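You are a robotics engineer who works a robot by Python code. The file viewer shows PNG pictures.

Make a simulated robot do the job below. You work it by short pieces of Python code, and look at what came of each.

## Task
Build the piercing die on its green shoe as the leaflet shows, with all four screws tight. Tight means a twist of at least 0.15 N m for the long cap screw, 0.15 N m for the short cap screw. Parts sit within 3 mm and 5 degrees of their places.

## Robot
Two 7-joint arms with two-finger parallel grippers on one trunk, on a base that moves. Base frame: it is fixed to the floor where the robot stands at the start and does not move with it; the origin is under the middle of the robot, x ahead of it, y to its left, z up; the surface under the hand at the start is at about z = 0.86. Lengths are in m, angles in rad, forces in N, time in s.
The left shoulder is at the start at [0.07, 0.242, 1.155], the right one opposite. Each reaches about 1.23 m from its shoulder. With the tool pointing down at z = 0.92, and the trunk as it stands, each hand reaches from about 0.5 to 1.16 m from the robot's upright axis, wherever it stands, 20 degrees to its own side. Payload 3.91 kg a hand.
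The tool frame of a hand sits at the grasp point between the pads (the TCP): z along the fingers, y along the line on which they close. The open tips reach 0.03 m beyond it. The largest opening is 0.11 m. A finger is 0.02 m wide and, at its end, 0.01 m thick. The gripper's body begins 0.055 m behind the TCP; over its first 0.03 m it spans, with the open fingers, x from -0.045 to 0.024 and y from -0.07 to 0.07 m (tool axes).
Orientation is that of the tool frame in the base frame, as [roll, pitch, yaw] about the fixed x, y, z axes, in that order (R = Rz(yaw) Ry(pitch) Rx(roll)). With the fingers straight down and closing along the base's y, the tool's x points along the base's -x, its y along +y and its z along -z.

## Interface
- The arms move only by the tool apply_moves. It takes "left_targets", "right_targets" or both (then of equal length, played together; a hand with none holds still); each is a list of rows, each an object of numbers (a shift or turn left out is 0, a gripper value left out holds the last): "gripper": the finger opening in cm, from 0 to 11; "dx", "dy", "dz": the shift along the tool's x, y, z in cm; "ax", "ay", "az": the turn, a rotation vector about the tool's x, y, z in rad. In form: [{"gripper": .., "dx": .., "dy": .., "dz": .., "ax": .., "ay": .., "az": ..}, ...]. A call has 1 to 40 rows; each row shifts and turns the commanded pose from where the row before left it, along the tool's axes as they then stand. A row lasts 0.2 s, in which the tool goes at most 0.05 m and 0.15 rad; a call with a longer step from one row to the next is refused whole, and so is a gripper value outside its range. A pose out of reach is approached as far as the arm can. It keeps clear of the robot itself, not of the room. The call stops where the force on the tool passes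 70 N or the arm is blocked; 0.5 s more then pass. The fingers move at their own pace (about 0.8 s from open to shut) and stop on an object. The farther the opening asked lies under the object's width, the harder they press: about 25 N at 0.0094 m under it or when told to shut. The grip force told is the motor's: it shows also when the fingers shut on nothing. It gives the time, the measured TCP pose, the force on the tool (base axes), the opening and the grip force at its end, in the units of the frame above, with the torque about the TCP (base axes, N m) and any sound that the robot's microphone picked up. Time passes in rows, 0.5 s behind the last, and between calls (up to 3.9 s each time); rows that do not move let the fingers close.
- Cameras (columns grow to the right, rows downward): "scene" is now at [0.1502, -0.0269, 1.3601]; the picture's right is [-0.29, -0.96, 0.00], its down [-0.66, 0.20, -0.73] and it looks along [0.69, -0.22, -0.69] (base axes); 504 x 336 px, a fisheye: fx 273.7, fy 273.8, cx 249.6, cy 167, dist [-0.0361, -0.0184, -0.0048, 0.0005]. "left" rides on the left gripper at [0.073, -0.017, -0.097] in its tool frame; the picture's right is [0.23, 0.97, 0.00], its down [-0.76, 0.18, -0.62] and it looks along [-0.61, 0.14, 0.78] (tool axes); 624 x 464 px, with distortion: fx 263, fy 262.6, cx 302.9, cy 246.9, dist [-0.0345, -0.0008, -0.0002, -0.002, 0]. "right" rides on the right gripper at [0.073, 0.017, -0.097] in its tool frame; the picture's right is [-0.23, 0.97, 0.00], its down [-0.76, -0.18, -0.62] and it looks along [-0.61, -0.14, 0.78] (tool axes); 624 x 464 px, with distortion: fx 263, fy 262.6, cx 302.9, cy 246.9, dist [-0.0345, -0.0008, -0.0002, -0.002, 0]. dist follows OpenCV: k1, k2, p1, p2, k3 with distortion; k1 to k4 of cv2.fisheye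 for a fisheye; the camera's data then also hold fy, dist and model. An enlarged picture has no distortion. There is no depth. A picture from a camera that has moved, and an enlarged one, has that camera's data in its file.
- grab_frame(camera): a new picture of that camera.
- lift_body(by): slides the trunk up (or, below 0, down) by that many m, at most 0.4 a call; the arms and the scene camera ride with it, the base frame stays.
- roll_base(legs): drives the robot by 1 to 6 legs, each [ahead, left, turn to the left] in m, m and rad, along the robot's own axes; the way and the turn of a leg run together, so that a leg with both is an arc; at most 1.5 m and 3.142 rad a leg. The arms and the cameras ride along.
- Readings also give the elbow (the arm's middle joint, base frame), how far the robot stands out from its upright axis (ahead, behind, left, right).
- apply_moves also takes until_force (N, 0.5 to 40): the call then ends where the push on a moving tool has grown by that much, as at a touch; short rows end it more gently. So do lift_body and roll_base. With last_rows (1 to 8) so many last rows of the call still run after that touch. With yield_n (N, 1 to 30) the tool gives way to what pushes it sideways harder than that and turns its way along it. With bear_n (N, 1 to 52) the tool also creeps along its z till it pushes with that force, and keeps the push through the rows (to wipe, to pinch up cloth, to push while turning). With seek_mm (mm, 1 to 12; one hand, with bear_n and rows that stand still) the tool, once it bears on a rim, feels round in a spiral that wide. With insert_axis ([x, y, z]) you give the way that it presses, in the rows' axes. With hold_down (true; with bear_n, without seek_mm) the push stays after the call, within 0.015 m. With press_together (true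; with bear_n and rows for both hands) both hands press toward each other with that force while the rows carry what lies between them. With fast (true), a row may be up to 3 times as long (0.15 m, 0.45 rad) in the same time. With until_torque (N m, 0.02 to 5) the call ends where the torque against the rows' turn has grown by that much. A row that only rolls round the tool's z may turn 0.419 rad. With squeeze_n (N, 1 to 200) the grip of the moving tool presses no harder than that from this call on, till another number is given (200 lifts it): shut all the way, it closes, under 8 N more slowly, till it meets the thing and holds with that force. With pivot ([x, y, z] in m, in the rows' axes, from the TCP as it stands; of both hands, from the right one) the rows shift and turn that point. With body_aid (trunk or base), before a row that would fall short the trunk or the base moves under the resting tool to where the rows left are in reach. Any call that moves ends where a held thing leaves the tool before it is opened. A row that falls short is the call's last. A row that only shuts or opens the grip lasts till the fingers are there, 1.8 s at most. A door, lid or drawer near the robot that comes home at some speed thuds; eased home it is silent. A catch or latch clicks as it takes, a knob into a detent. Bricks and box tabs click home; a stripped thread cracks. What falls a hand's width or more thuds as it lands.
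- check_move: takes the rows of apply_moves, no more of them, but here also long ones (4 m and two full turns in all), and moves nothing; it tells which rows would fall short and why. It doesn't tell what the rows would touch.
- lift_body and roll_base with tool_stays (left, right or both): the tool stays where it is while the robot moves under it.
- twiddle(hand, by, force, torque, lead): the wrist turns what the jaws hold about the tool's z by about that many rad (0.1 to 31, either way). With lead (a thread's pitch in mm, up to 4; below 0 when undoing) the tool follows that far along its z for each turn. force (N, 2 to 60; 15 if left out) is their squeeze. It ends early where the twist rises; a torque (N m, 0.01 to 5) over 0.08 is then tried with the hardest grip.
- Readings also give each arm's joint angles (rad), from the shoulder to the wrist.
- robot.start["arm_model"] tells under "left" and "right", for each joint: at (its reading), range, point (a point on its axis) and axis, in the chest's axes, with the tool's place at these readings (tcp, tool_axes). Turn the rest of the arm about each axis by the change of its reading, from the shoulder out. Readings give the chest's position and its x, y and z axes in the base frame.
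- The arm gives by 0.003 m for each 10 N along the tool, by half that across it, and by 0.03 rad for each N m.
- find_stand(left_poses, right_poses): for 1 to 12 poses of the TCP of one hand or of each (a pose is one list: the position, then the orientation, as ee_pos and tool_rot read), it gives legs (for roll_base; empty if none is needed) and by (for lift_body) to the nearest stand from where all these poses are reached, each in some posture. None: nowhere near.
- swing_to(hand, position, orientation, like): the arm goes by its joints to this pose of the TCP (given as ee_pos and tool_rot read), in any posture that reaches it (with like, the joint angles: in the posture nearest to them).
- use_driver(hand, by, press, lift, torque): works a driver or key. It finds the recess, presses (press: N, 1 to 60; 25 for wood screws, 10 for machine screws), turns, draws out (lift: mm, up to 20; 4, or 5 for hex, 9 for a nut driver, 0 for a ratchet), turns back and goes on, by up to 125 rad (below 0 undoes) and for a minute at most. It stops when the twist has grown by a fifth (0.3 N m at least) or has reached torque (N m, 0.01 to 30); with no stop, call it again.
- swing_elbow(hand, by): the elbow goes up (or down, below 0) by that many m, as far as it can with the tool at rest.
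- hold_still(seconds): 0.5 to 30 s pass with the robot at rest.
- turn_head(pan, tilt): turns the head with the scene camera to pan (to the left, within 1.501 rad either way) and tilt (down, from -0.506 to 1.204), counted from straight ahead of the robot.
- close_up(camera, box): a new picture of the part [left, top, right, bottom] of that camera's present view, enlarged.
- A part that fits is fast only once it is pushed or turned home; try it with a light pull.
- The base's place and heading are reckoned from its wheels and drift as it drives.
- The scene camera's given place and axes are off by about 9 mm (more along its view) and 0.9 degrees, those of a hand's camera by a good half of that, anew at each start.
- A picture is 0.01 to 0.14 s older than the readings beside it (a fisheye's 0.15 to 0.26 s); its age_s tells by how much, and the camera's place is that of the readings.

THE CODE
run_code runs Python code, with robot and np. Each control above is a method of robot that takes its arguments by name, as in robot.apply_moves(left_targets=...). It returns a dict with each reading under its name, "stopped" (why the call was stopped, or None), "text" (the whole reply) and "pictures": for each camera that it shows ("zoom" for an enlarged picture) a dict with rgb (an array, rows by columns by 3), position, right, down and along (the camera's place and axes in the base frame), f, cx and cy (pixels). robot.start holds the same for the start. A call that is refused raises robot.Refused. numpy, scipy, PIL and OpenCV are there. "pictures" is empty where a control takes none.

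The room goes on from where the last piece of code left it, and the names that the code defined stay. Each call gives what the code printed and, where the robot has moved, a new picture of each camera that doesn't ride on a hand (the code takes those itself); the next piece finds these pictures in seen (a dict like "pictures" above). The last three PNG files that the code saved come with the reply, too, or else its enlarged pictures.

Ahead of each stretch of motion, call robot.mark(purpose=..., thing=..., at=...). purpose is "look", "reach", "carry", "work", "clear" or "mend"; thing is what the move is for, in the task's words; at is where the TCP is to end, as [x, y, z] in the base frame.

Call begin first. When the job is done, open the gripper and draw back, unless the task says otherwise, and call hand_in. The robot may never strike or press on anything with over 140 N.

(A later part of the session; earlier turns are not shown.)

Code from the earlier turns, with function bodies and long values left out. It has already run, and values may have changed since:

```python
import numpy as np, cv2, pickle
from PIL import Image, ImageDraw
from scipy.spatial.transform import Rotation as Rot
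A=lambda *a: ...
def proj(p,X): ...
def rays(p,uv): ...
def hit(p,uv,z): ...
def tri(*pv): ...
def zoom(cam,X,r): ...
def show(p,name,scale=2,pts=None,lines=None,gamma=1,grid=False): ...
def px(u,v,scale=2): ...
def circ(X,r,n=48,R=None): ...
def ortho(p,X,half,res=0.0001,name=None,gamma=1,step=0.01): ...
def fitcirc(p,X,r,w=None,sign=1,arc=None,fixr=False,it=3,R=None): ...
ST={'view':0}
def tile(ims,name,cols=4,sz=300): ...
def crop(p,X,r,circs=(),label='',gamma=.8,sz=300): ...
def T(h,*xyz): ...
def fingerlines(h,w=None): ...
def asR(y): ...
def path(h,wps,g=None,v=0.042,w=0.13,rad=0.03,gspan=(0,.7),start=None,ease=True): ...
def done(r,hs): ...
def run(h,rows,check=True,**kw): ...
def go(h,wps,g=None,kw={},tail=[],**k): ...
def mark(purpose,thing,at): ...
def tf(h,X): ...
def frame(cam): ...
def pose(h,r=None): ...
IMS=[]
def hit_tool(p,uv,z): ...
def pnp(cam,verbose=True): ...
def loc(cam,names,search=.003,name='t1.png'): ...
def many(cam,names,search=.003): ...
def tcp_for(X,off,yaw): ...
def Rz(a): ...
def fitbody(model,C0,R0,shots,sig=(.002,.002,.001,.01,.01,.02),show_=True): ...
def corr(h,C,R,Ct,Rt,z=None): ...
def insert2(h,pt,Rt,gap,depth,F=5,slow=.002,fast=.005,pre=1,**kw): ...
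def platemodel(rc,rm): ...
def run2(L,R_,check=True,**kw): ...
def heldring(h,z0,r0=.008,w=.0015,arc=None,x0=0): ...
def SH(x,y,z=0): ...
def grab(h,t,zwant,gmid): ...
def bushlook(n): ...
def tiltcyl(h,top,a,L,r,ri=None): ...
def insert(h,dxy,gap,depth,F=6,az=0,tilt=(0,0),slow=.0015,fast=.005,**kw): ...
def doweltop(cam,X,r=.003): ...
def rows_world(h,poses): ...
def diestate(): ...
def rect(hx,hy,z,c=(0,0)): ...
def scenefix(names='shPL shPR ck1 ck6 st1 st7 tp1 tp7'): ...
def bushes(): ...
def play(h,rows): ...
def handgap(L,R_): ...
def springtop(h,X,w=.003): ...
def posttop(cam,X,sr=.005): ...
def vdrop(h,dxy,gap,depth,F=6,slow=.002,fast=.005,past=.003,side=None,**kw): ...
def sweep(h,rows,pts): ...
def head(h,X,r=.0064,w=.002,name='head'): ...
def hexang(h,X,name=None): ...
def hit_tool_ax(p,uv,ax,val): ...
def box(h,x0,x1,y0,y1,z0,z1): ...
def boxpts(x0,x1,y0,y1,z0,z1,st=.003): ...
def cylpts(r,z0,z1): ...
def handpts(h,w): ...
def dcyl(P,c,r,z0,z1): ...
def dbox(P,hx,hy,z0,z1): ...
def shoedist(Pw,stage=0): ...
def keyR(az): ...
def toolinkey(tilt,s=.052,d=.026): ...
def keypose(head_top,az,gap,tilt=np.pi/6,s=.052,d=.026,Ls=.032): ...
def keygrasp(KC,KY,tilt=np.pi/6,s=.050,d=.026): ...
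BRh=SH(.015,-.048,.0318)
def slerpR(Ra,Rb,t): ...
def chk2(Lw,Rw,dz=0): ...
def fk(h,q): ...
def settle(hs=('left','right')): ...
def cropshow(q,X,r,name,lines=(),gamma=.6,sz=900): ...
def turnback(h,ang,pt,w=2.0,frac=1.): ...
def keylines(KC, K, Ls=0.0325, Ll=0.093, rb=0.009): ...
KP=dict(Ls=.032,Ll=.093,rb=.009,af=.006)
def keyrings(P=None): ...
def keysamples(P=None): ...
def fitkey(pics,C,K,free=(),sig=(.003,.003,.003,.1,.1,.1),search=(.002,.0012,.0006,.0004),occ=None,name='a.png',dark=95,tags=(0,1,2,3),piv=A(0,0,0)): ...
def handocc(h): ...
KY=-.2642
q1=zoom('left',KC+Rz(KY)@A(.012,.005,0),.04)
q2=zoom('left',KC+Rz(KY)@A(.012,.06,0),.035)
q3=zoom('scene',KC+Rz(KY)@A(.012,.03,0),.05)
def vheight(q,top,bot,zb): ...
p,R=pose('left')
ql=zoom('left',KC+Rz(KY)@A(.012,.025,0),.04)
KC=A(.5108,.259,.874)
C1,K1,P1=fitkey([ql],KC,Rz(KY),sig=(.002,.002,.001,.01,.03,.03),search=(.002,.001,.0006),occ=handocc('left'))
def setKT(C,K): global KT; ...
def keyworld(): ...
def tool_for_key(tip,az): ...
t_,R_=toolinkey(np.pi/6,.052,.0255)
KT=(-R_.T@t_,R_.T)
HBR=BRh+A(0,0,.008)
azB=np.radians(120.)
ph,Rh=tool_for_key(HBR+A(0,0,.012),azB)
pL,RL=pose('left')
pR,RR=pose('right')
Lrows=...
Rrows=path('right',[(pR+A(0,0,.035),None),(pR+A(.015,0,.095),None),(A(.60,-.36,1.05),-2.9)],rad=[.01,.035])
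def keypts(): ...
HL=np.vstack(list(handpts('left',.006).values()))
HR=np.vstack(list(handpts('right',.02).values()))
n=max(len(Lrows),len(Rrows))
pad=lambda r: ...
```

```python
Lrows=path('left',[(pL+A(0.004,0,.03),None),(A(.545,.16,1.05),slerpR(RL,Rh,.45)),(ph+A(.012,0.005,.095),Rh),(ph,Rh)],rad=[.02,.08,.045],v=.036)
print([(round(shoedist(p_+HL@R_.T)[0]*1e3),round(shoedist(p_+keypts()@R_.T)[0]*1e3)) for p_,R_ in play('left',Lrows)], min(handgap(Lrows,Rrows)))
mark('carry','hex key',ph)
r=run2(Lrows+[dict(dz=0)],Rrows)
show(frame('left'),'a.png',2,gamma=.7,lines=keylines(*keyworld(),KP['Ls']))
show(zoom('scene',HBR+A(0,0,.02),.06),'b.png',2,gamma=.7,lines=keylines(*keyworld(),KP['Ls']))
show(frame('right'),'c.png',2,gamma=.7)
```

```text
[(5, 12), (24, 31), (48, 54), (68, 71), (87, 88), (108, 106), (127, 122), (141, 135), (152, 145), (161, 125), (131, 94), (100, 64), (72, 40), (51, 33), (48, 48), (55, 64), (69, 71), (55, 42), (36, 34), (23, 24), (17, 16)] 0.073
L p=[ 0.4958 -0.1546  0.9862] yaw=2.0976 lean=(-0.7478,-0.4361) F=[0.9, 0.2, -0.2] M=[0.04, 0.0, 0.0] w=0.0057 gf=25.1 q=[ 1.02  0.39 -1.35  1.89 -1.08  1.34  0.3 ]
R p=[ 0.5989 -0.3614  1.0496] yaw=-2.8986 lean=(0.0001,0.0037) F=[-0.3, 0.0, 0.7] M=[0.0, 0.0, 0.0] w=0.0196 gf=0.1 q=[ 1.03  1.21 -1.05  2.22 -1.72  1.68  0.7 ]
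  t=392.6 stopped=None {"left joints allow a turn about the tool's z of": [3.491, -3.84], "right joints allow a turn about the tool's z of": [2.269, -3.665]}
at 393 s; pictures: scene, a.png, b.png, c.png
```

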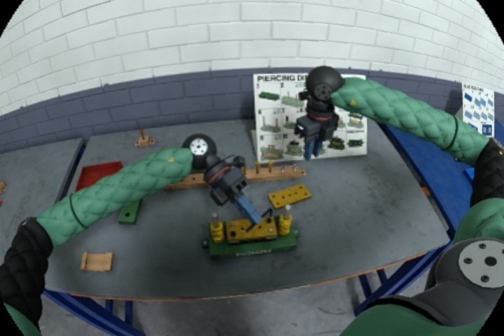

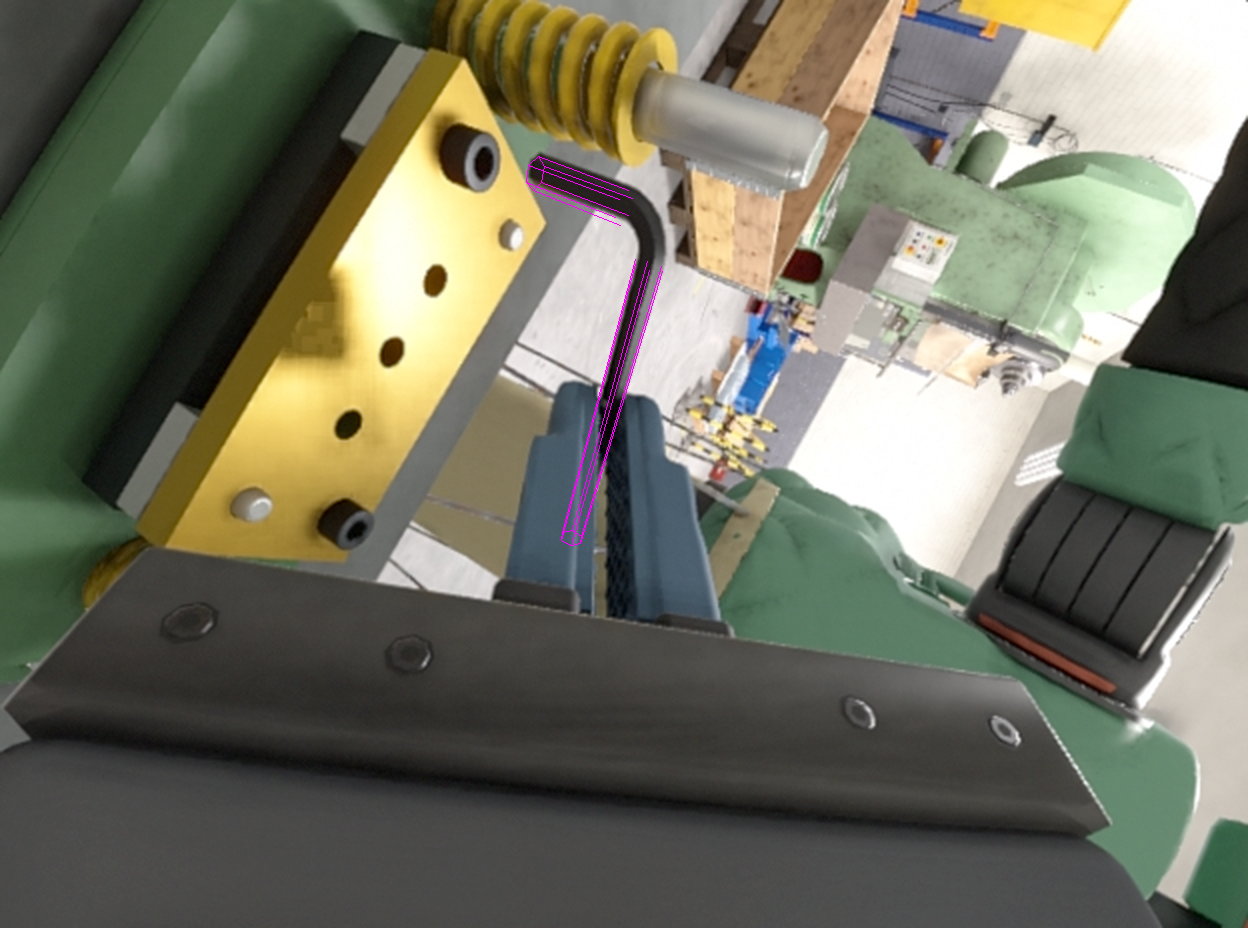

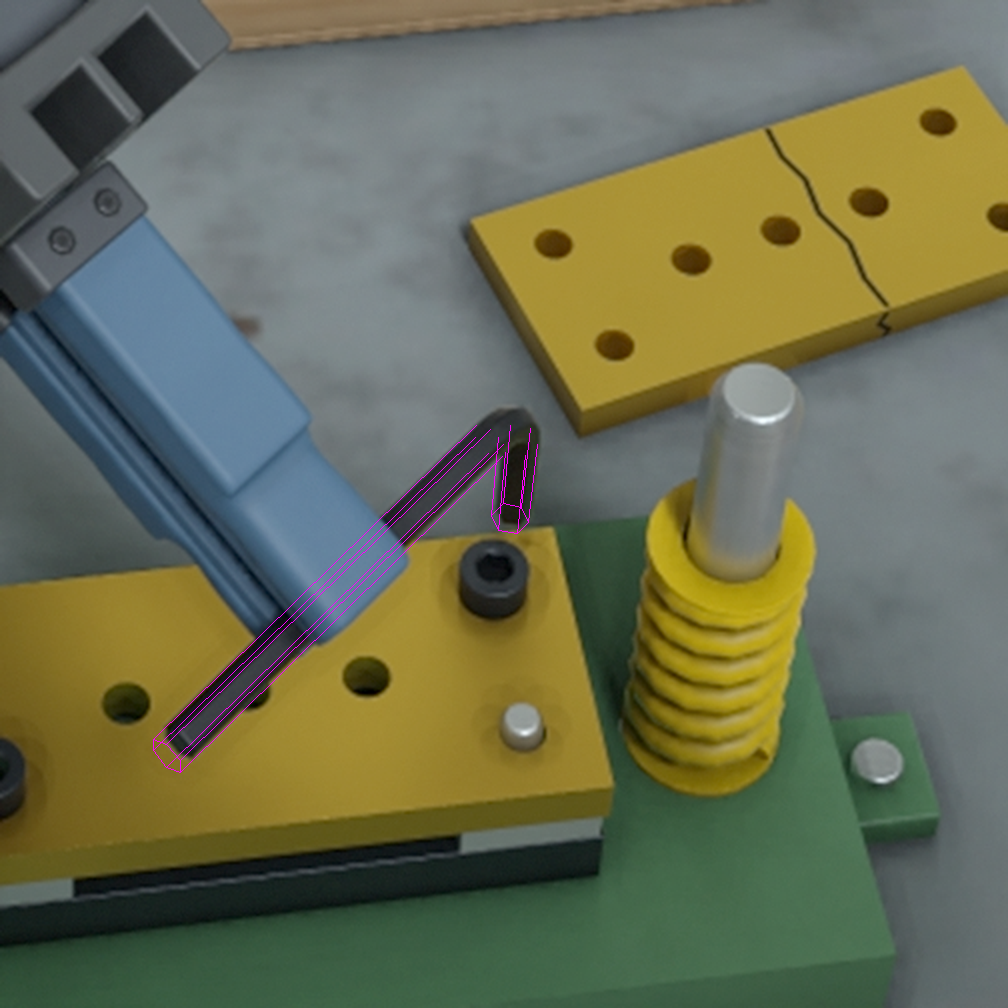

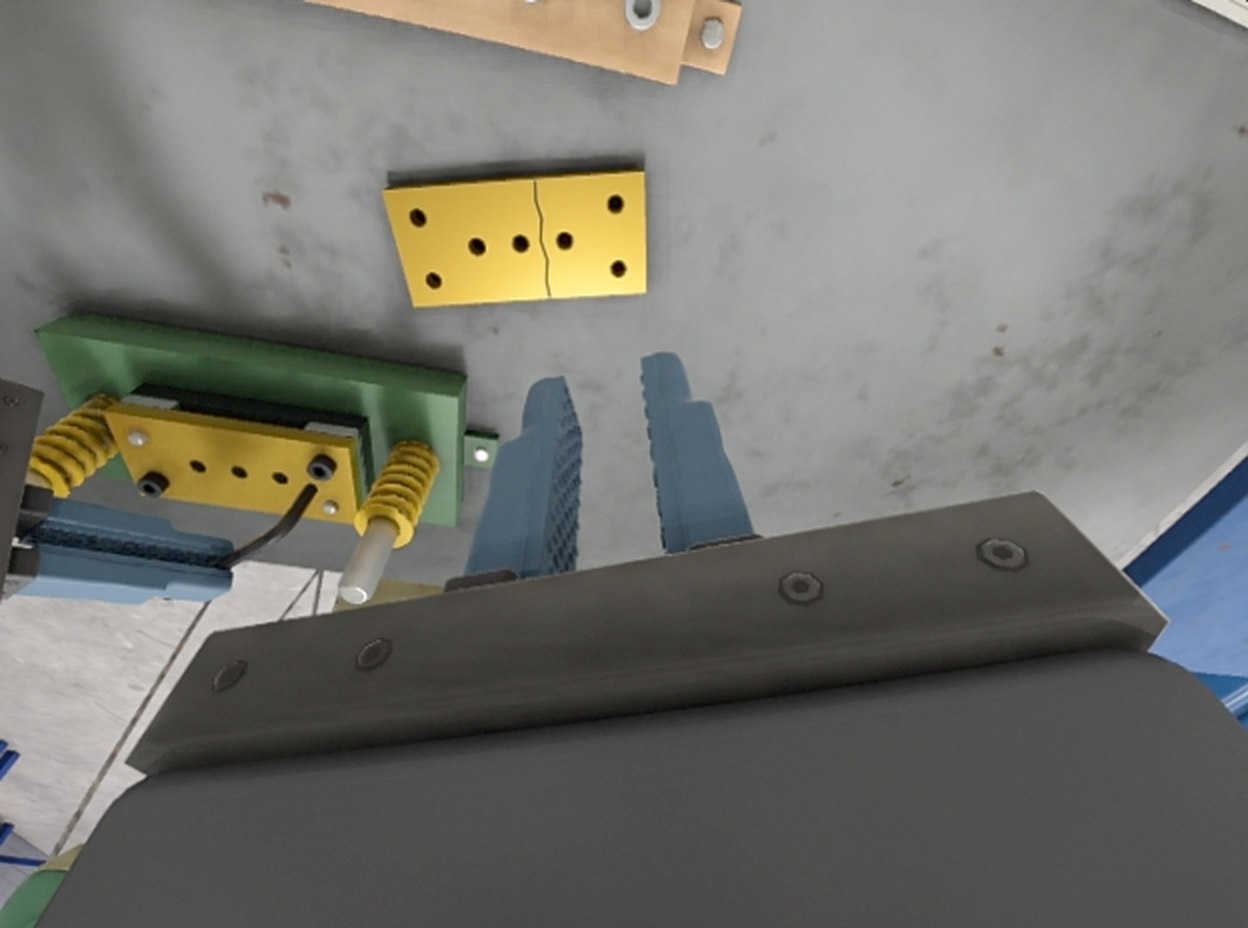

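```python
loc('right','ssC1 ssC2 ssC3 ck1 ck2 ck3 ck6 ck7',name=None)
loc('left','ssC1 ssC2 ssC3',name=None)
scenefix('ssC3 ssC1 tp1 tp7 kh1 rk1 ck1 ck6 ck2')
# socket rims of both screws in all cameras
def rim(cams,X,r=.00375):
    pv=[]
    for c in cams:
        q=zoom(c,X,.015); o=fitcirc(q,X,.0064,w=.0012,sign=0); pv.append((q,proj(q,o[0])[0])); IMS.append(crop(q,o[0],.009,[circ(o[0],o[1],24)],'%s d=%.2f e=%.2f'%(c,o[1]*2e3,o[2]),gamma=.5))
    return tri(*pv)
print(rim(['left','right','scene'],HBR),HBR); HFL=SH(-.015,.048,.0398); print(rim(['left','right','scene'],HFL),HFL); tile(IMS,'t1.png',6,250); IMS.clear()
C0,K0=keyworld(); mid=C0+K0@A(.015,.015,0)
pics=[zoom('left',mid,.035),zoom('scene',C0+K0@A(.01,.04,0),.05),zoom('right',mid,.035)]
C1,K1,P1=fitkey(pics,C0,K0,free=('Ls','rb','af','Ll'),search=(.003,.002,.001,.0005),occ=handocc('left'),tags=(0,1,2,3,4),dark=120)
print(C1,P1); print('short leg dir',K1[:,0],'lever az',np.degrees(np.arctan2(K1[1,1],K1[0,1])),'tip-head',(C1+K1[:,0]*P1['Ls']-HBR)*1000,'grip',tf('left',C1+K1@A(0,.052,0))*1000)
```

```text
ssC1 d=8.93 e=0.019 [-0.37  0.45];  ssC2 d=8.91 e=0.019 [-0.38  0.44];  ssC3 d=8.93 e=0.018 [-0.4   0.33];  ck1 d=8.53 e=0.013 [0.15 0.12];  ck2 d=8.53 e=0.011 [0.18 0.18];  ck3 d=8.95 e=0.012 [0.05 0.13];  ck6 d=8.53 e=0.017 [0.08 0.33];  ck7 d=8.55 e=0.015 [-0.    0.32];
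pnp right [ 0.01 -0.1   0.36 -0.19 -0.05  1.24] res mm {'ssC1': 0.01, 'ssC2': 0.03, 'ssC3': 0.07, 'ck1': 0.03, 'ck2': 0.04, 'ck3': 0.07, 'ck6': 0.06, 'ck7': 0.06}
  ssC1 d=8.85 e=0.013 [-0.34 -0.45];  ssC2 d=8.84 e=0.014 [-0.33 -0.35];  ssC3 d=8.83 e=0.013 [-0.35 -0.27];
pnp left [-0.09  0.35 -0.54 -0.17 -0.33 -0.32] res mm {'ssC1': 0.05, 'ssC2': 0.01, 'ssC3': 0.04}
pnp scene [ 0.05 -0.09  0.02  0.14  0.09 -0.02] res mm {'ssC3': 0.24, 'ssC1': 0.09, 'tp1': 0.05, 'rk1': 0.05, 'ck1': 0.03, 'ck6': 0.02, 'ck2': 0.05}
(array([ 0.5036, -0.208 ,  0.9269]), [0.04, 0.02, 0.03]) [ 0.5037 -0.208   0.9273]
(array([ 0.4922, -0.108 ,  0.9269]), [0.17, 0.21, 0.08]) [ 0.4921 -0.1081  0.9273]
key fit d [-0.09 -1.06 -0.35 -0.32 -8.25 -2.85 -0.25  0.08  0.03 -2.25] sd [0.05 0.03 0.02 0.84 1.21 1.56 0.05 0.09 0.01 0.1 ] n [49, 55, 46] med [0.61, 0.66, 0.58]
[ 0.5043 -0.2108  0.9737] {'Ls': np.float64(0.032254370329370806), 'Ll': np.float64(0.09074561630203554), 'rb': np.float64(0.009582329413664369), 'af': np.float64(0.005828181615542184)}
short leg dir [ 0.0112  0.0012 -0.9999] lever az 120.19219733593143 tip-head [ 0.9675 -2.7702 14.1396] grip [ 1.0634  0.1285 25.8463]
at 393 s; pictures: t1.png
```

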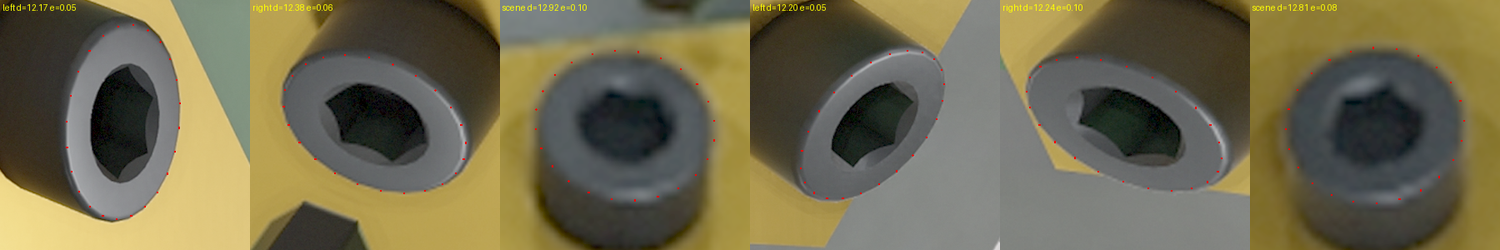

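```python
KP.update(Ls=.03225,Ll=.0907,rb=.0096); setKT(C1,K1)
HBR=A(.5036,-.2080,.9270); HFL=A(.4921,-.1081,.9270)
def sockview(cams,X,az,name='a.png',top=130.):
    ims=[]
    for c in cams:
        q=zoom(c,X,.012); res=.00002; a,xs,ys=ortho(q,X,.006,res=res)
        im=Image.fromarray((255*(np.clip(a/top,0,1))**.7).astype(np.uint8)); d=ImageDraw.Draw(im)
        for k in range(6):
            t=az+k*np.pi/3; f=lambda r:((ys[0]-X[1]-r*np.sin(t))/res,(xs[0]-X[0]-r*np.cos(t))/res)
            d.line([f(.0036),f(.0055)],fill=(255,0,255))
        d.text((4,4),c,fill=(255,255,0)); ims.append(im)
    tile(ims,name,3,500)
sockview(['right','left','scene'],HBR,np.radians(120),'a.png'); sockview(['right','left','scene'],HFL,np.radians(148),'b.png')
```

```text
at 393 s; pictures: a.png, b.png
```

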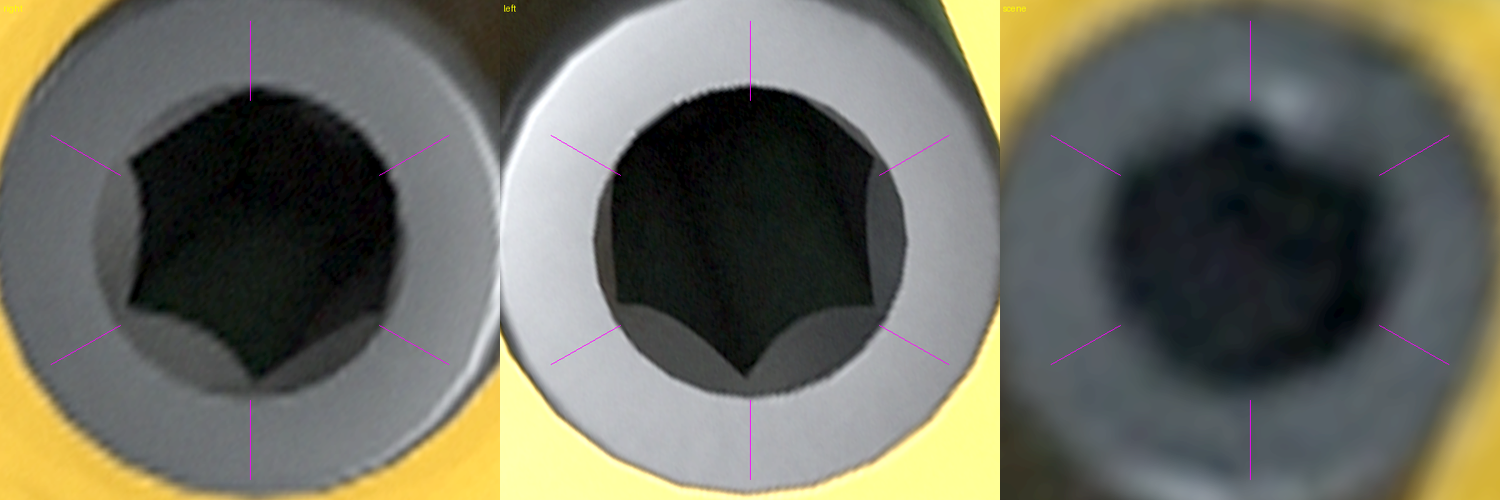

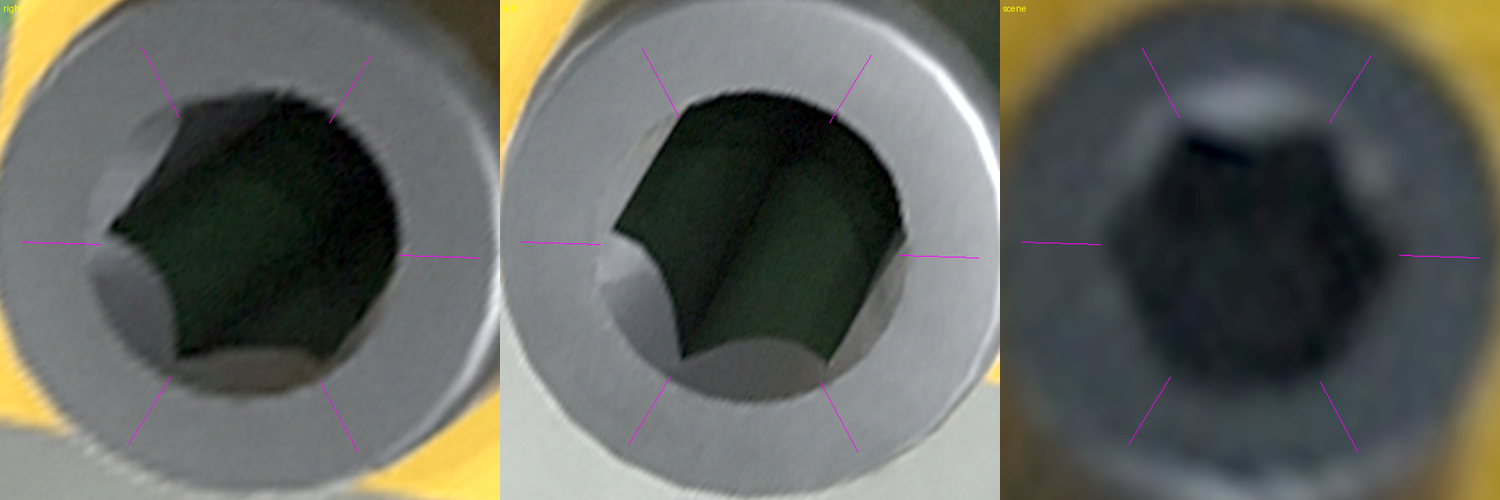

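```python
azB=np.radians(119.3)
pt,Rt=tool_for_key(HBR+A(0,0,.0025),azB)
mark('carry','hex key',pt)
r=go('left',[(pt,Rt)],v=.006,tail=[dict(dz=0)])
def keymeas(H,az,cams=('left','scene','right'),feats=None,name='a.png'):
    f=feats or dict(right='ssC1 ssC2 ssC3 ck1 ck2 ck3 ck6 ck7',left='ssC1 ssC2 ssC3',scene='ssC1 tp1 tp7 kh1 rk1 ck1 ck6 ck2')
    import io,contextlib
    with contextlib.redirect_stdout(io.StringIO()) as so:
        for c in cams:
            if c=='scene': scenefix(f[c])
            else: loc(c,f[c],name=None)
    print('\n'.join(l for l in so.getvalue().split('\n') if 'pnp' in l))
    C0,K0=keyworld(); mid=C0+K0@A(.017,.015,0)
    pics=[zoom(c,mid if c!='scene' else C0+K0@A(.01,.04,0),.035 if c!='scene' else .05) for c in cams]
    C1,K1,_=fitkey(pics,C0,K0,search=(.0015,.0008,.0005),occ=handocc('left'),tags=(0,1,2,3,4),dark=120,name=None,sig=(.001,.001,.001,.03,.03,.03))
    setKT(C1,K1); tip=C1+K1[:,0]*KP['Ls']
    print('leg dir',K1[:,0].round(4),'lever az %.2f (want %.2f)'%(np.degrees(np.arctan2(K1[1,1],K1[0,1]))%360,np.degrees(az)%360),'tip-head',((tip-H)*1000).round(2),'grip',(tf('left',C1+K1@A(0,.052,0))*1000).round(2))
    if name: tile([cropshow(zoom(c,H+A(0,0,.003),.02),H+A(0,0,.003),.012,None,keylines(C1,K1,KP['Ls'],KP['Ll'],KP['rb'])+[circ(H,.00375)],sz=500)[0] for c in cams],name,3,500)
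    return C1,K1,tip
C1,K1,tip=keymeas(HBR,azB)
```

```text
L p=[ 0.4975 -0.1501  0.9737] yaw=2.0786 lean=(-0.7603,-0.4202) F=[0.3, -0.5, -0.9] M=[0.0, 0.0, -0.02] w=0.0057 gf=25.4 q=[ 1.01  0.39 -1.35  1.87 -1.07  1.36  0.28]
  t=393.7 stopped=None {"left joints allow a turn about the tool's z of": [3.316, -3.84]}
pnp left [ 1.29 -0.26 -0.16  0.62  1.61 -0.13] res mm {'ssC1': 0.05, 'ssC2': 0.03, 'ssC3': 0.05}
pnp scene [-0.01 -0.06  0.01  0.11 -0.02  0.  ] res mm {'ssC1': 0.15, 'tp1': 0.04, 'rk1': 0.03, 'ck1': 0.04, 'ck6': 0.04, 'ck2': 0.07}
pnp right [ 0.03 -0.09  0.41 -0.18  0.41  0.6 ] res mm {'ssC1': 0.02, 'ssC2': 0.03, 'ssC3': 0.07, 'ck1': 0.02, 'ck2': 0.02, 'ck3': 0.09, 'ck6': 0.05, 'ck7': 0.08}
key fit d [ 0.21 -0.06 -0.28  4.18 -0.37  6.64] sd [0.03 0.03 0.03 0.83 1.38 1.27] n [47, 55, 46] med [1.02, 1.61, 0.92]
leg dir [-0.0007  0.0083 -1.    ] lever az 119.02 (want 119.30) tip-head [-0.46  0.59  1.07] grip [ 1.12  0.27 25.83]
at 394 s; pictures: scene, a.png
```

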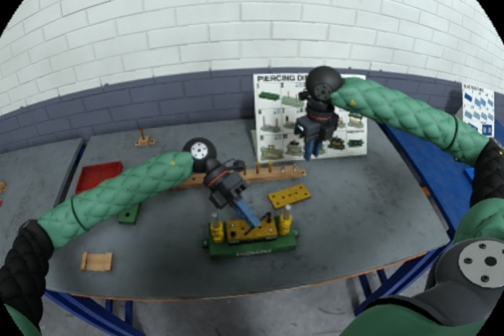

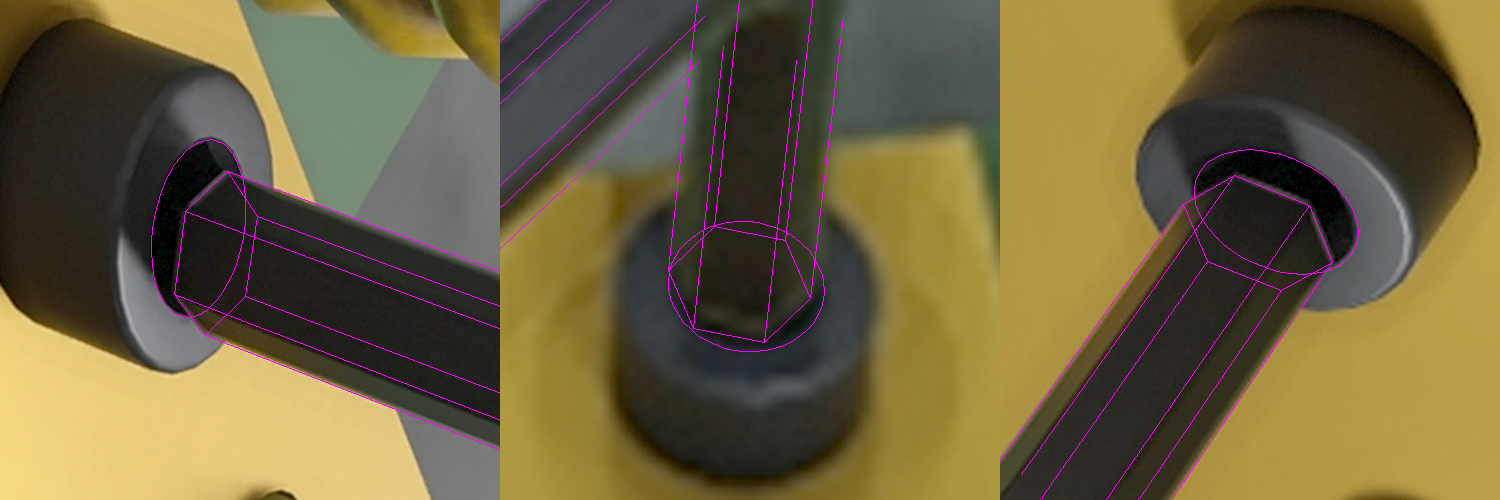

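```python
settle(['left']); C1,K1,tip=keymeas(HBR,azB)
```

```text
L p=[ 0.4977 -0.1502  0.9737] yaw=2.0796 lean=(-0.7601,-0.4206) F=[-1.2, 0.5, -0.3] M=[0.02, -0.02, -0.01] w=0.0057 gf=24.9 q=[ 1.01  0.39 -1.35  1.87 -1.07  1.36  0.28]
  t=394.2 stopped=None {'left_mean force': [-0.08, -0.17, -0.39], 'right_mean force': [0.16, -0.4, 0.12]}
pnp left [ 1.28 -0.25 -0.13  0.52  1.58  0.09] res mm {'ssC1': 0.03, 'ssC2': 0.03, 'ssC3': 0.05}
pnp scene [ 0.   -0.05  0.01  0.09  0.01 -0.  ] res mm {'ssC1': 0.09, 'tp1': 0.05, 'rk1': 0.02, 'ck1': 0.04, 'ck6': 0.04, 'ck2': 0.08}
pnp right [ 0.02 -0.08  0.38 -0.2   0.33  0.6 ] res mm {'ssC1': 0.01, 'ssC2': 0.03, 'ssC3': 0.07, 'ck1': 0.02, 'ck2': 0.02, 'ck3': 0.09, 'ck6': 0.06, 'ck7': 0.08}
key fit d [-0.08  0.16 -0.04 -2.08 -2.97 -7.57] sd [0.04 0.03 0.02 0.86 1.34 1.66] n [47, 54, 46] med [1.04, 0.79, 0.82]
leg dir [ 0.0053  0.0035 -1.    ] lever az 119.16 (want 119.30) tip-head [-0.24  0.51  1.14] grip [ 0.97  0.08 26.12]
at 394 s; pictures: scene, a.png
```

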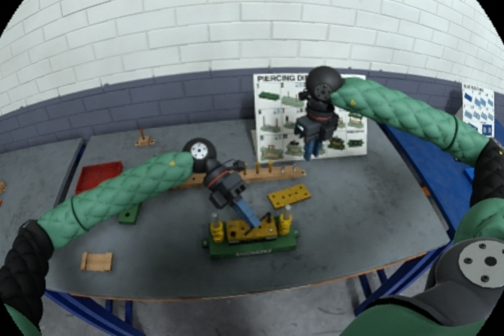

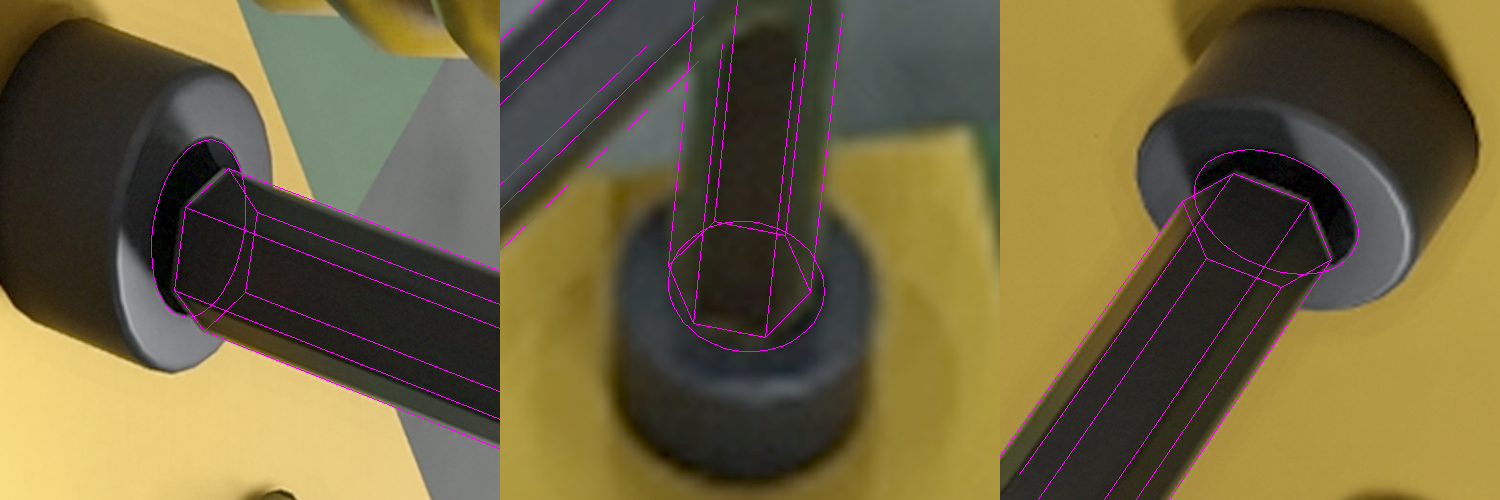

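```python
def wrows(h,steps):
    """rows for shifts given in base axes, orientation kept"""
    p,R=pose(h); return [dict(zip(('dx','dy','dz'),map(float,R.T@np.array(s)*100))) for s in steps]
e=HBR-tip
rows=wrows('left',[A(e[0],e[1],0),A(0,0,-.0005)]+[A(0,0,-.001)]*5)
mark('carry','hex key',pose('left')[0]+A(0,0,-.0055))
r=run('left',rows,until_force=3)
C1,K1,tip=keymeas(HBR,azB)
```

```text
L p=[ 0.4977 -0.1514  0.9682] yaw=2.0796 lean=(-0.7590,-0.4216) F=[-1.6, 1.5, 2.9] M=[0.01, 0.03, -0.06] w=0.0057 gf=25.0 q=[ 1.01  0.39 -1.36  1.86 -1.08  1.36  0.27]
  t=396.4 stopped=stopped in row 7 (left hand): the force on the tool changed by as much as was asked; the commanded pose now lies on the row's line, as far along as the tool got {"left joints allow a turn about the tool's z of": [3.316, -3.84], 'stopped in row 7 (left hand)': "the force on the tool changed by as much as was asked; the commanded pose now lies on the row's line, as far along as the tool got"}
pnp left [ 0.58 -0.13 -0.31  0.27  0.6   0.25] res mm {'ssC1': 0.02, 'ssC2': 0.01, 'ssC3': 0.04}
pnp scene [ 0.01 -0.06  0.01  0.11  0.03 -0.01] res mm {'ssC1': 0.1, 'tp1': 0.02, 'rk1': 0.09, 'ck1': 0.08, 'ck6': 0.03, 'ck2': 0.07}
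pnp right [ 0.04 -0.1   0.39 -0.15  0.4   0.61] res mm {'ssC1': 0.01, 'ssC2': 0.03, 'ssC3': 0.07, 'ck1': 0.02, 'ck2': 0.02, 'ck3': 0.09, 'ck6': 0.06, 'ck7': 0.08}
key fit d [-0.06  0.02 -0.    0.47  2.76 -2.17] sd [0.04 0.04 0.02 0.91 1.86 1.87] n [42, 55, 40] med [0.81, 0.74, 0.81]
leg dir [ 0.004   0.0001 -1.    ] lever az 119.08 (want 119.30) tip-head [ 0.48 -0.17 -4.42] grip [ 0.95  0.02 26.12]
at 396 s; pictures: scene, a.png
```

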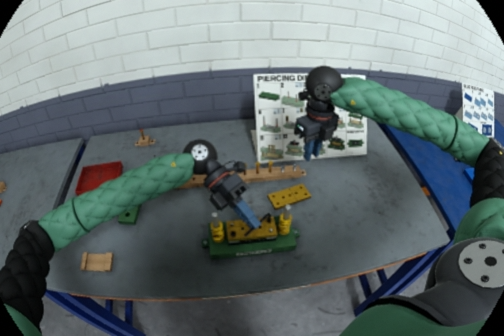

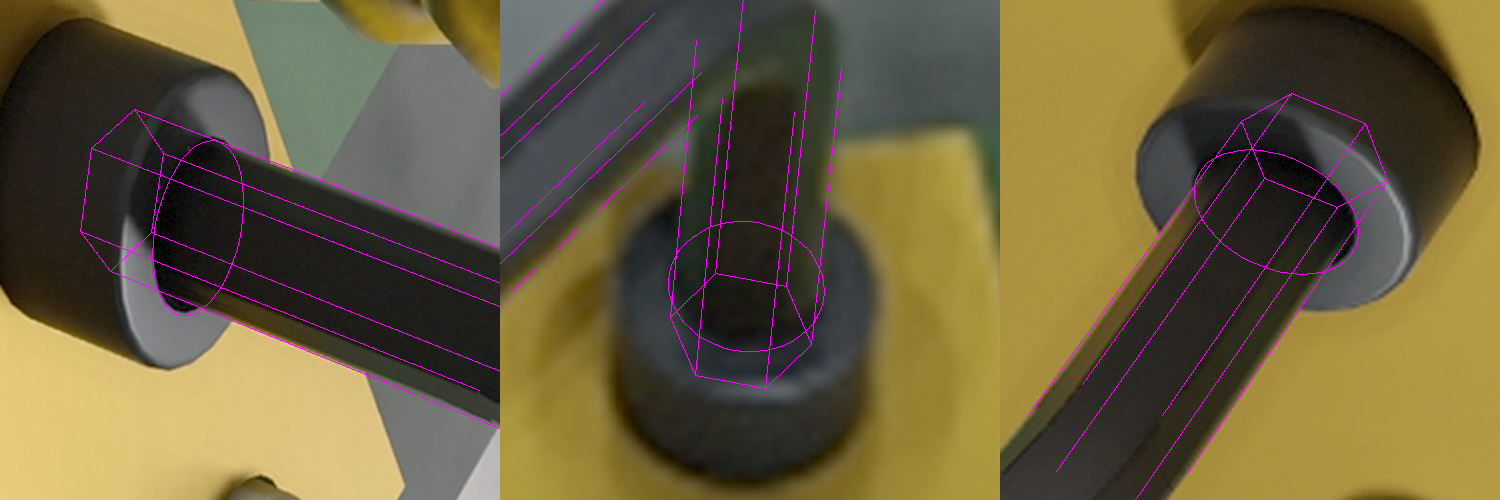

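```python
def twist(r,H,h='left'):
    p=np.array(r[h+'_ee_pos']); F=np.array(r[h+'_contact_force']); M=np.array(r[h+'_moment'])
    return float((M+np.cross(p-H,F))[2])
def turnkey(H,ang,step=.025,tq=.28,**kw):
    p,R=pose('left'); n=int(np.ceil(abs(ang)/step)); a=R.T@A(0,0,-ang/n)
    rows=[dict(ax=float(a[0]),ay=float(a[1]),az=float(a[2])) for i in range(n)]
    piv=[float(v) for v in R.T@(H-p)]
    k=dict(pivot=piv,**kw)
    if tq: k['until_torque']=tq
    r=done(robot.apply_moves(left_targets=rows,**k),['left']); print('twist about the screw %.3f'%twist(r,H)); return r
print('before %.3f'%twist(ST['last'],HBR))
mark('work','long cap screw (back right): tighten with the hex key',pose('left')[0])
r=turnkey(HBR,.15)
C1,K1,tip=keymeas(HBR,azB)
```

```text
before 0.022
L p=[ 0.5057 -0.1495  0.9685] yaw=1.9286 lean=(-0.8165,-0.3011) F=[-2.2, 2.3, 0.3] M=[0.01, 0.06, 0.07] w=0.0057 gf=25.1 q=[ 1.03  0.35 -1.37  1.8  -1.03  1.49  0.18]
  t=397.9 stopped=None {"left joints allow a turn about the tool's z of": [3.316, -3.84]}
twist about the screw 0.204
pnp left [ 0.86 -0.58 -0.52  0.86  0.92  0.33] res mm {'ssC1': 0.04, 'ssC2': 0.02, 'ssC3': 0.04}
pnp scene [-0.04 -0.07  0.01  0.12 -0.06  0.  ] res mm {'ssC1': 0.11, 'tp1': 0.04, 'rk1': 0.06, 'ck1': 0.06, 'ck6': 0.06, 'ck2': 0.07}
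pnp right [ 0.08 -0.06  0.37 -0.26  0.37  0.65] res mm {'ssC1': 0.02, 'ssC2': 0.02, 'ssC3': 0.06, 'ck1': 0.03, 'ck2': 0.03, 'ck3': 0.08, 'ck6': 0.06, 'ck7': 0.06}
key fit d [  0.12   0.08   0.59 -24.18  -2.71  -7.67] sd [0.06 0.03 0.03 1.   1.92 1.67] n [42, 58, 41] med [2.01, 1.02, 0.61]
leg dir [ 0.0051 -0.006  -1.    ] lever az 111.85 (want 119.30) tip-head [ 0.37 -0.22 -4.5 ] grip [ 0.89 -0.11 26.96]
at 398 s; pictures: scene, a.png
```

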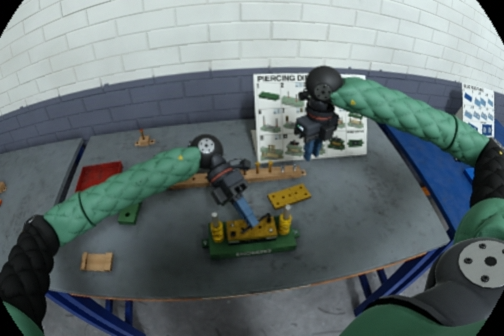

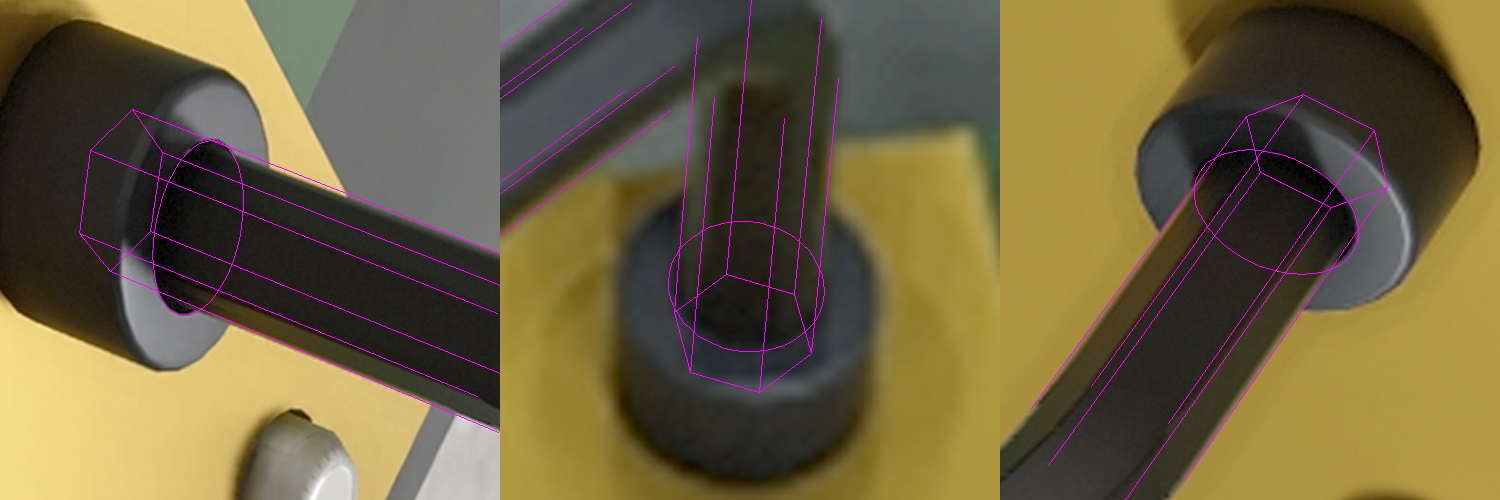

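```python
mark('work','hex key: deeper grip',pose('left')[0])
r=run('left',[dict(dz=.12),dict(dz=.15),dict(dz=.15),dict(dz=0)],squeeze_n=1)
print(twist(r,HBR))
C0,K0=keyworld(); setKT(C1,K1)
C1,K1,tip=keymeas(HBR,azB)
```

```text
L p=[ 0.5014 -0.1515  0.9661] yaw=1.9276 lean=(-0.8182,-0.3034) F=[-0.8, 1.1, 0.2] M=[0.03, 0.03, -0.01] w=0.0066 gf=2.8 q=[ 1.03  0.35 -1.37  1.8  -1.03  1.48  0.17]
  t=398.8 stopped=None {"left joints allow a turn about the tool's z of": [3.316, -3.84]}
0.03277999999999989
pnp left [ 0.31 -0.53 -0.75  0.95  0.28 -0.32] res mm {'ssC1': 0.06, 'ssC2': 0.01, 'ssC3': 0.06}
pnp scene [-0.03 -0.08  0.01  0.14 -0.04  0.  ] res mm {'ssC1': 0.14, 'tp1': 0.04, 'rk1': 0.01, 'ck1': 0.09, 'ck6': 0.06, 'ck2': 0.06}
pnp right [ 0.02 -0.11  0.36 -0.13  0.34  0.52] res mm {'ssC1': 0.01, 'ssC2': 0.03, 'ssC3': 0.07, 'ck1': 0.02, 'ck2': 0.02, 'ck3': 0.09, 'ck6': 0.06, 'ck7': 0.07}
key fit d [  0.13   1.93  -1.01 -22.97 -25.8  -17.83] sd [0.04 0.04 0.03 1.16 2.07 1.86] n [41, 56, 39] med [0.88, 0.89, 0.78]
leg dir [ 0.036  -0.0126 -0.9993] lever az 113.21 (want 119.30) tip-head [ 0.23  0.05 -4.44] grip [-0.03  0.04 24.7 ]
at 399 s; pictures: scene, a.png
```

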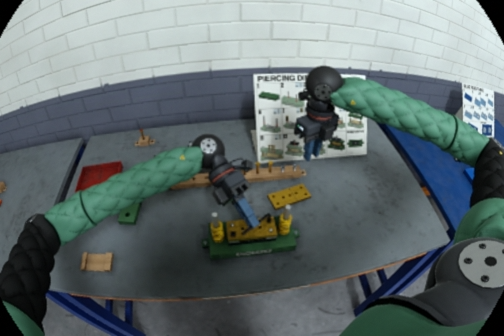

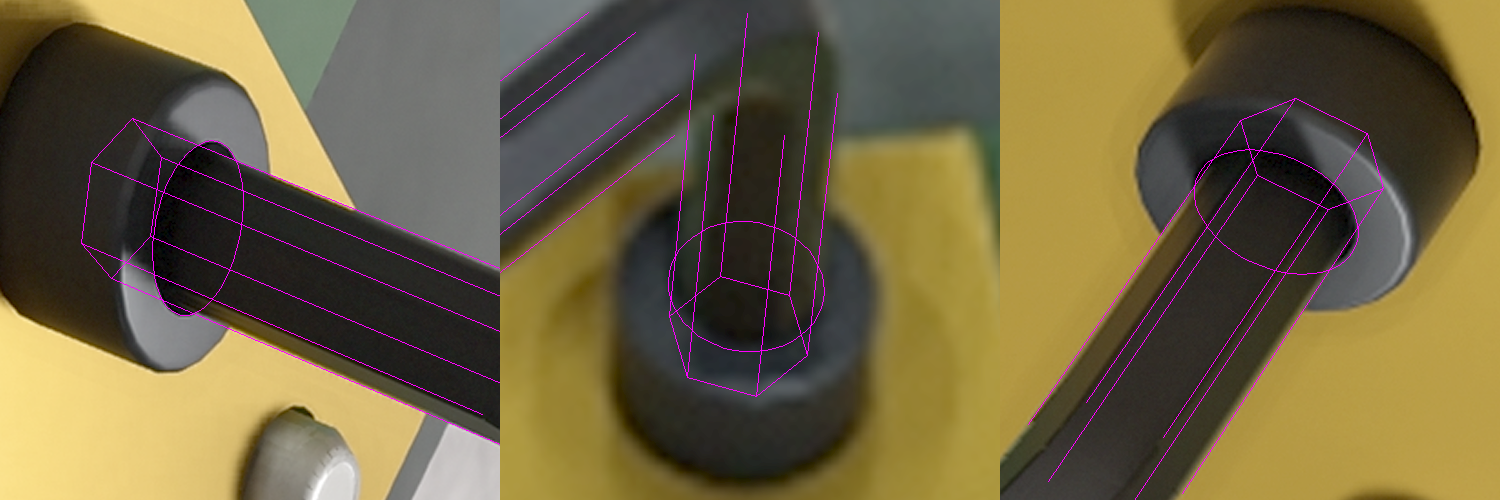

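```python
r=run('left',[dict(dz=.1),dict(dz=.1),dict(dz=0)],squeeze_n=1)
r=run('left',[dict(gripper=0.)],squeeze_n=200)
print(twist(r,HBR))
KT=(KT[0]+A(0,0,-.0015),KT[1])
C1,K1,tip=keymeas(HBR,azB); C1,K1,tip=keymeas(HBR,azB); print(KT, Rot.from_matrix(toolinkey(np.pi/6)[1]@KT[1]).as_rotvec())
```

```text
L p=[ 0.5001 -0.1527  0.9653] yaw=1.9276 lean=(-0.8179,-0.3043) F=[-0.8, 0.8, 0.2] M=[-0.01, 0.02, -0.01] w=0.0065 gf=3.2 q=[ 1.02  0.35 -1.37  1.8  -1.03  1.48  0.17]
  t=399.5 stopped=None {"left joints allow a turn about the tool's z of": [3.316, -3.84]}
L p=[ 0.4999 -0.1521  0.9661] yaw=1.9276 lean=(-0.8184,-0.3030) F=[-0.4, 1.1, 0.4] M=[0.07, 0.02, -0.03] w=0.0054 gf=24.9 q=[ 1.02  0.34 -1.37  1.8  -1.03  1.48  0.18]
  t=400.1 stopped=None {'left_mean force': [-0.25, 1.29, 0.44], 'right_mean force': [-0.1, -0.03, -0.34], "left joints allow a turn about the tool's z of": [3.316, -3.84]}
-0.011710000000000047
pnp left [ 0.39 -0.13 -0.74  0.42  0.35 -0.38] res mm {'ssC1': 0.06, 'ssC2': 0.01, 'ssC3': 0.07}
pnp scene [ 0.01 -0.06  0.01  0.11  0.03 -0.01] res mm {'ssC1': 0.09, 'tp1': 0.02, 'rk1': 0.01, 'ck1': 0.05, 'ck6': 0.03, 'ck2': 0.12}
pnp right [ 0.03 -0.07  0.38 -0.2   0.39  0.54] res mm {'ssC1': 0.01, 'ssC2': 0.03, 'ssC3': 0.07, 'ck1': 0.02, 'ck2': 0.02, 'ck3': 0.09, 'ck6': 0.05, 'ck7': 0.07}
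key fit d [ -0.16   0.67   0.05   0.6  -14.04 -20.16] sd [0.05 0.04 0.04 2.1  2.55 2.26] n [41, 49, 33] med [0.68, 3.19, 1.36]
leg dir [ 0.0556 -0.0245 -0.9982] lever az 113.10 (want 119.30) tip-head [ 0.38 -0.01 -4.22] grip [-0.67 -0.79 23.57]
pnp left [ 0.41 -0.1  -0.78  0.39  0.35 -0.34] res mm {'ssC1': 0.06, 'ssC2': 0.01, 'ssC3': 0.07}
pnp scene [ 0.02 -0.07  0.    0.12  0.04 -0.  ] res mm {'rk1': 0.0, 'ssC1': 0.11, 'tp1': 0.04, 'ck1': 0.05, 'ck6': 0.03, 'ck2': 0.11}
pnp right [ 0.04 -0.07  0.38 -0.16  0.37  0.53] res mm {'ssC1': 0.02, 'ssC2': 0.03, 'ssC3': 0.06, 'ck1': 0.03, 'ck2': 0.03, 'ck3': 0.08, 'ck6': 0.06, 'ck7': 0.06}
key fit d [  0.07   0.09   0.14 -46.49   8.22  -6.53] sd [0.04 0.04 0.03 1.02 1.9  2.  ] n [41, 55, 38] med [1.52, 0.74, 0.46]
leg dir [ 0.0508 -0.0339 -0.9981] lever az 115.75 (want 119.30) tip-head [ 0.36 -0.18 -4.25] grip [-0.58 -0.11 25.77]
(array([0.0511, 0.0001, 0.0202]), array([[ 0.053 , -0.9942, -0.0937],
       [-0.8877, -0.0039, -0.4604],
       [ 0.4573,  0.1076, -0.8828]])) [-0.0927 -0.0453 -0.0552]
at 400 s; pictures: scene, a.png
```

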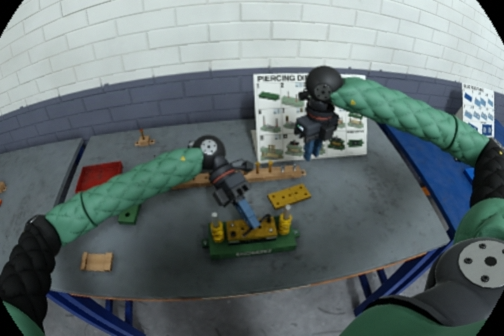

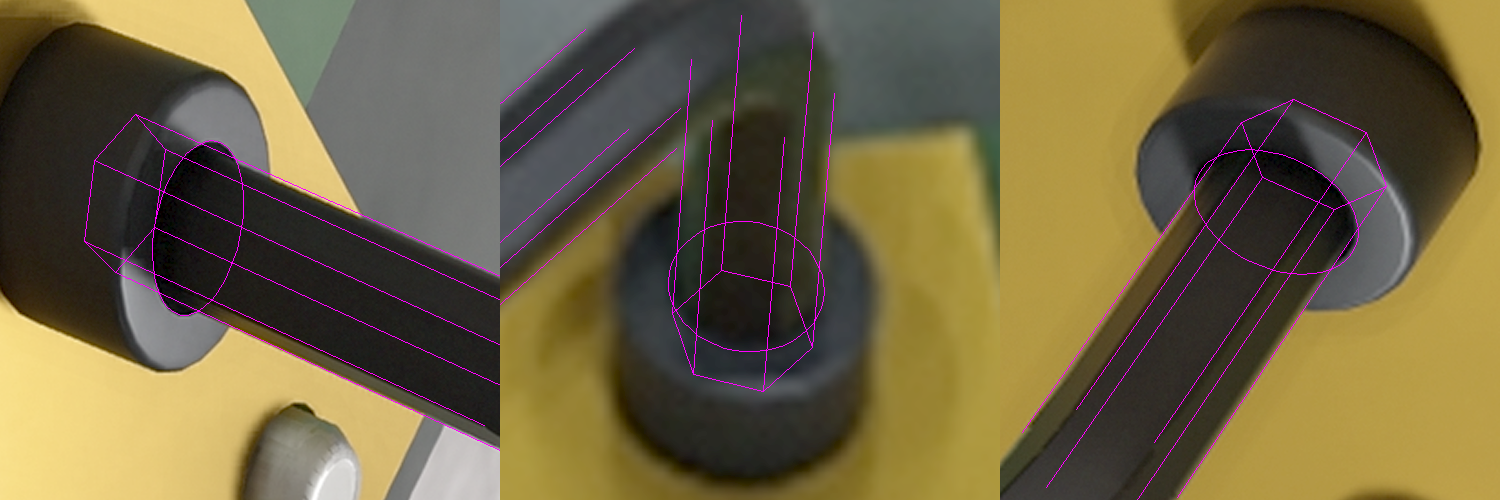

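```python
C1,K1,tip=keymeas(HBR,azB,name=None)
X=T('left',0,0,.026)
L=keylines(C1,K1,KP['Ls'],KP['Ll'],KP['rb'])
cropshow(zoom('right',X,.03),X,.025,'a.png',L+fingerlines('left'),gamma=.6)
cropshow(zoom('scene',X,.05),X,.05,'b.png',L+fingerlines('left'),gamma=.6)
print(KT)
```

```text
pnp left [ 0.41 -0.1  -0.78  0.39  0.35 -0.34] res mm {'ssC1': 0.06, 'ssC2': 0.01, 'ssC3': 0.07}
pnp scene [ 0.02 -0.07  0.01  0.11  0.04 -0.01] res mm {'ssC1': 0.15, 'tp1': 0.03, 'rk1': 0.06, 'ck1': 0.06, 'ck6': 0.03, 'ck2': 0.12}
pnp right [ 0.04 -0.07  0.38 -0.16  0.37  0.53] res mm {'ssC1': 0.02, 'ssC2': 0.03, 'ssC3': 0.06, 'ck1': 0.03, 'ck2': 0.03, 'ck3': 0.08, 'ck6': 0.06, 'ck7': 0.06}
key fit d [ 0.01  0.   -0.01 -0.47  0.78  0.6 ] sd [0.04 0.03 0.02 0.89 1.88 1.72] n [41, 55, 38] med [1.45, 0.72, 0.54]
leg dir [ 0.0498 -0.0337 -0.9982] lever az 115.78 (want 119.30) tip-head [ 0.33 -0.17 -4.26] grip [-0.58 -0.08 25.79]
(array([0.0511, 0.0001, 0.0202]), array([[ 0.0525, -0.9942, -0.0942],
       [-0.8874, -0.0032, -0.4611],
       [ 0.4581,  0.1077, -0.8823]]))
at 400 s; pictures: a.png, b.png
```

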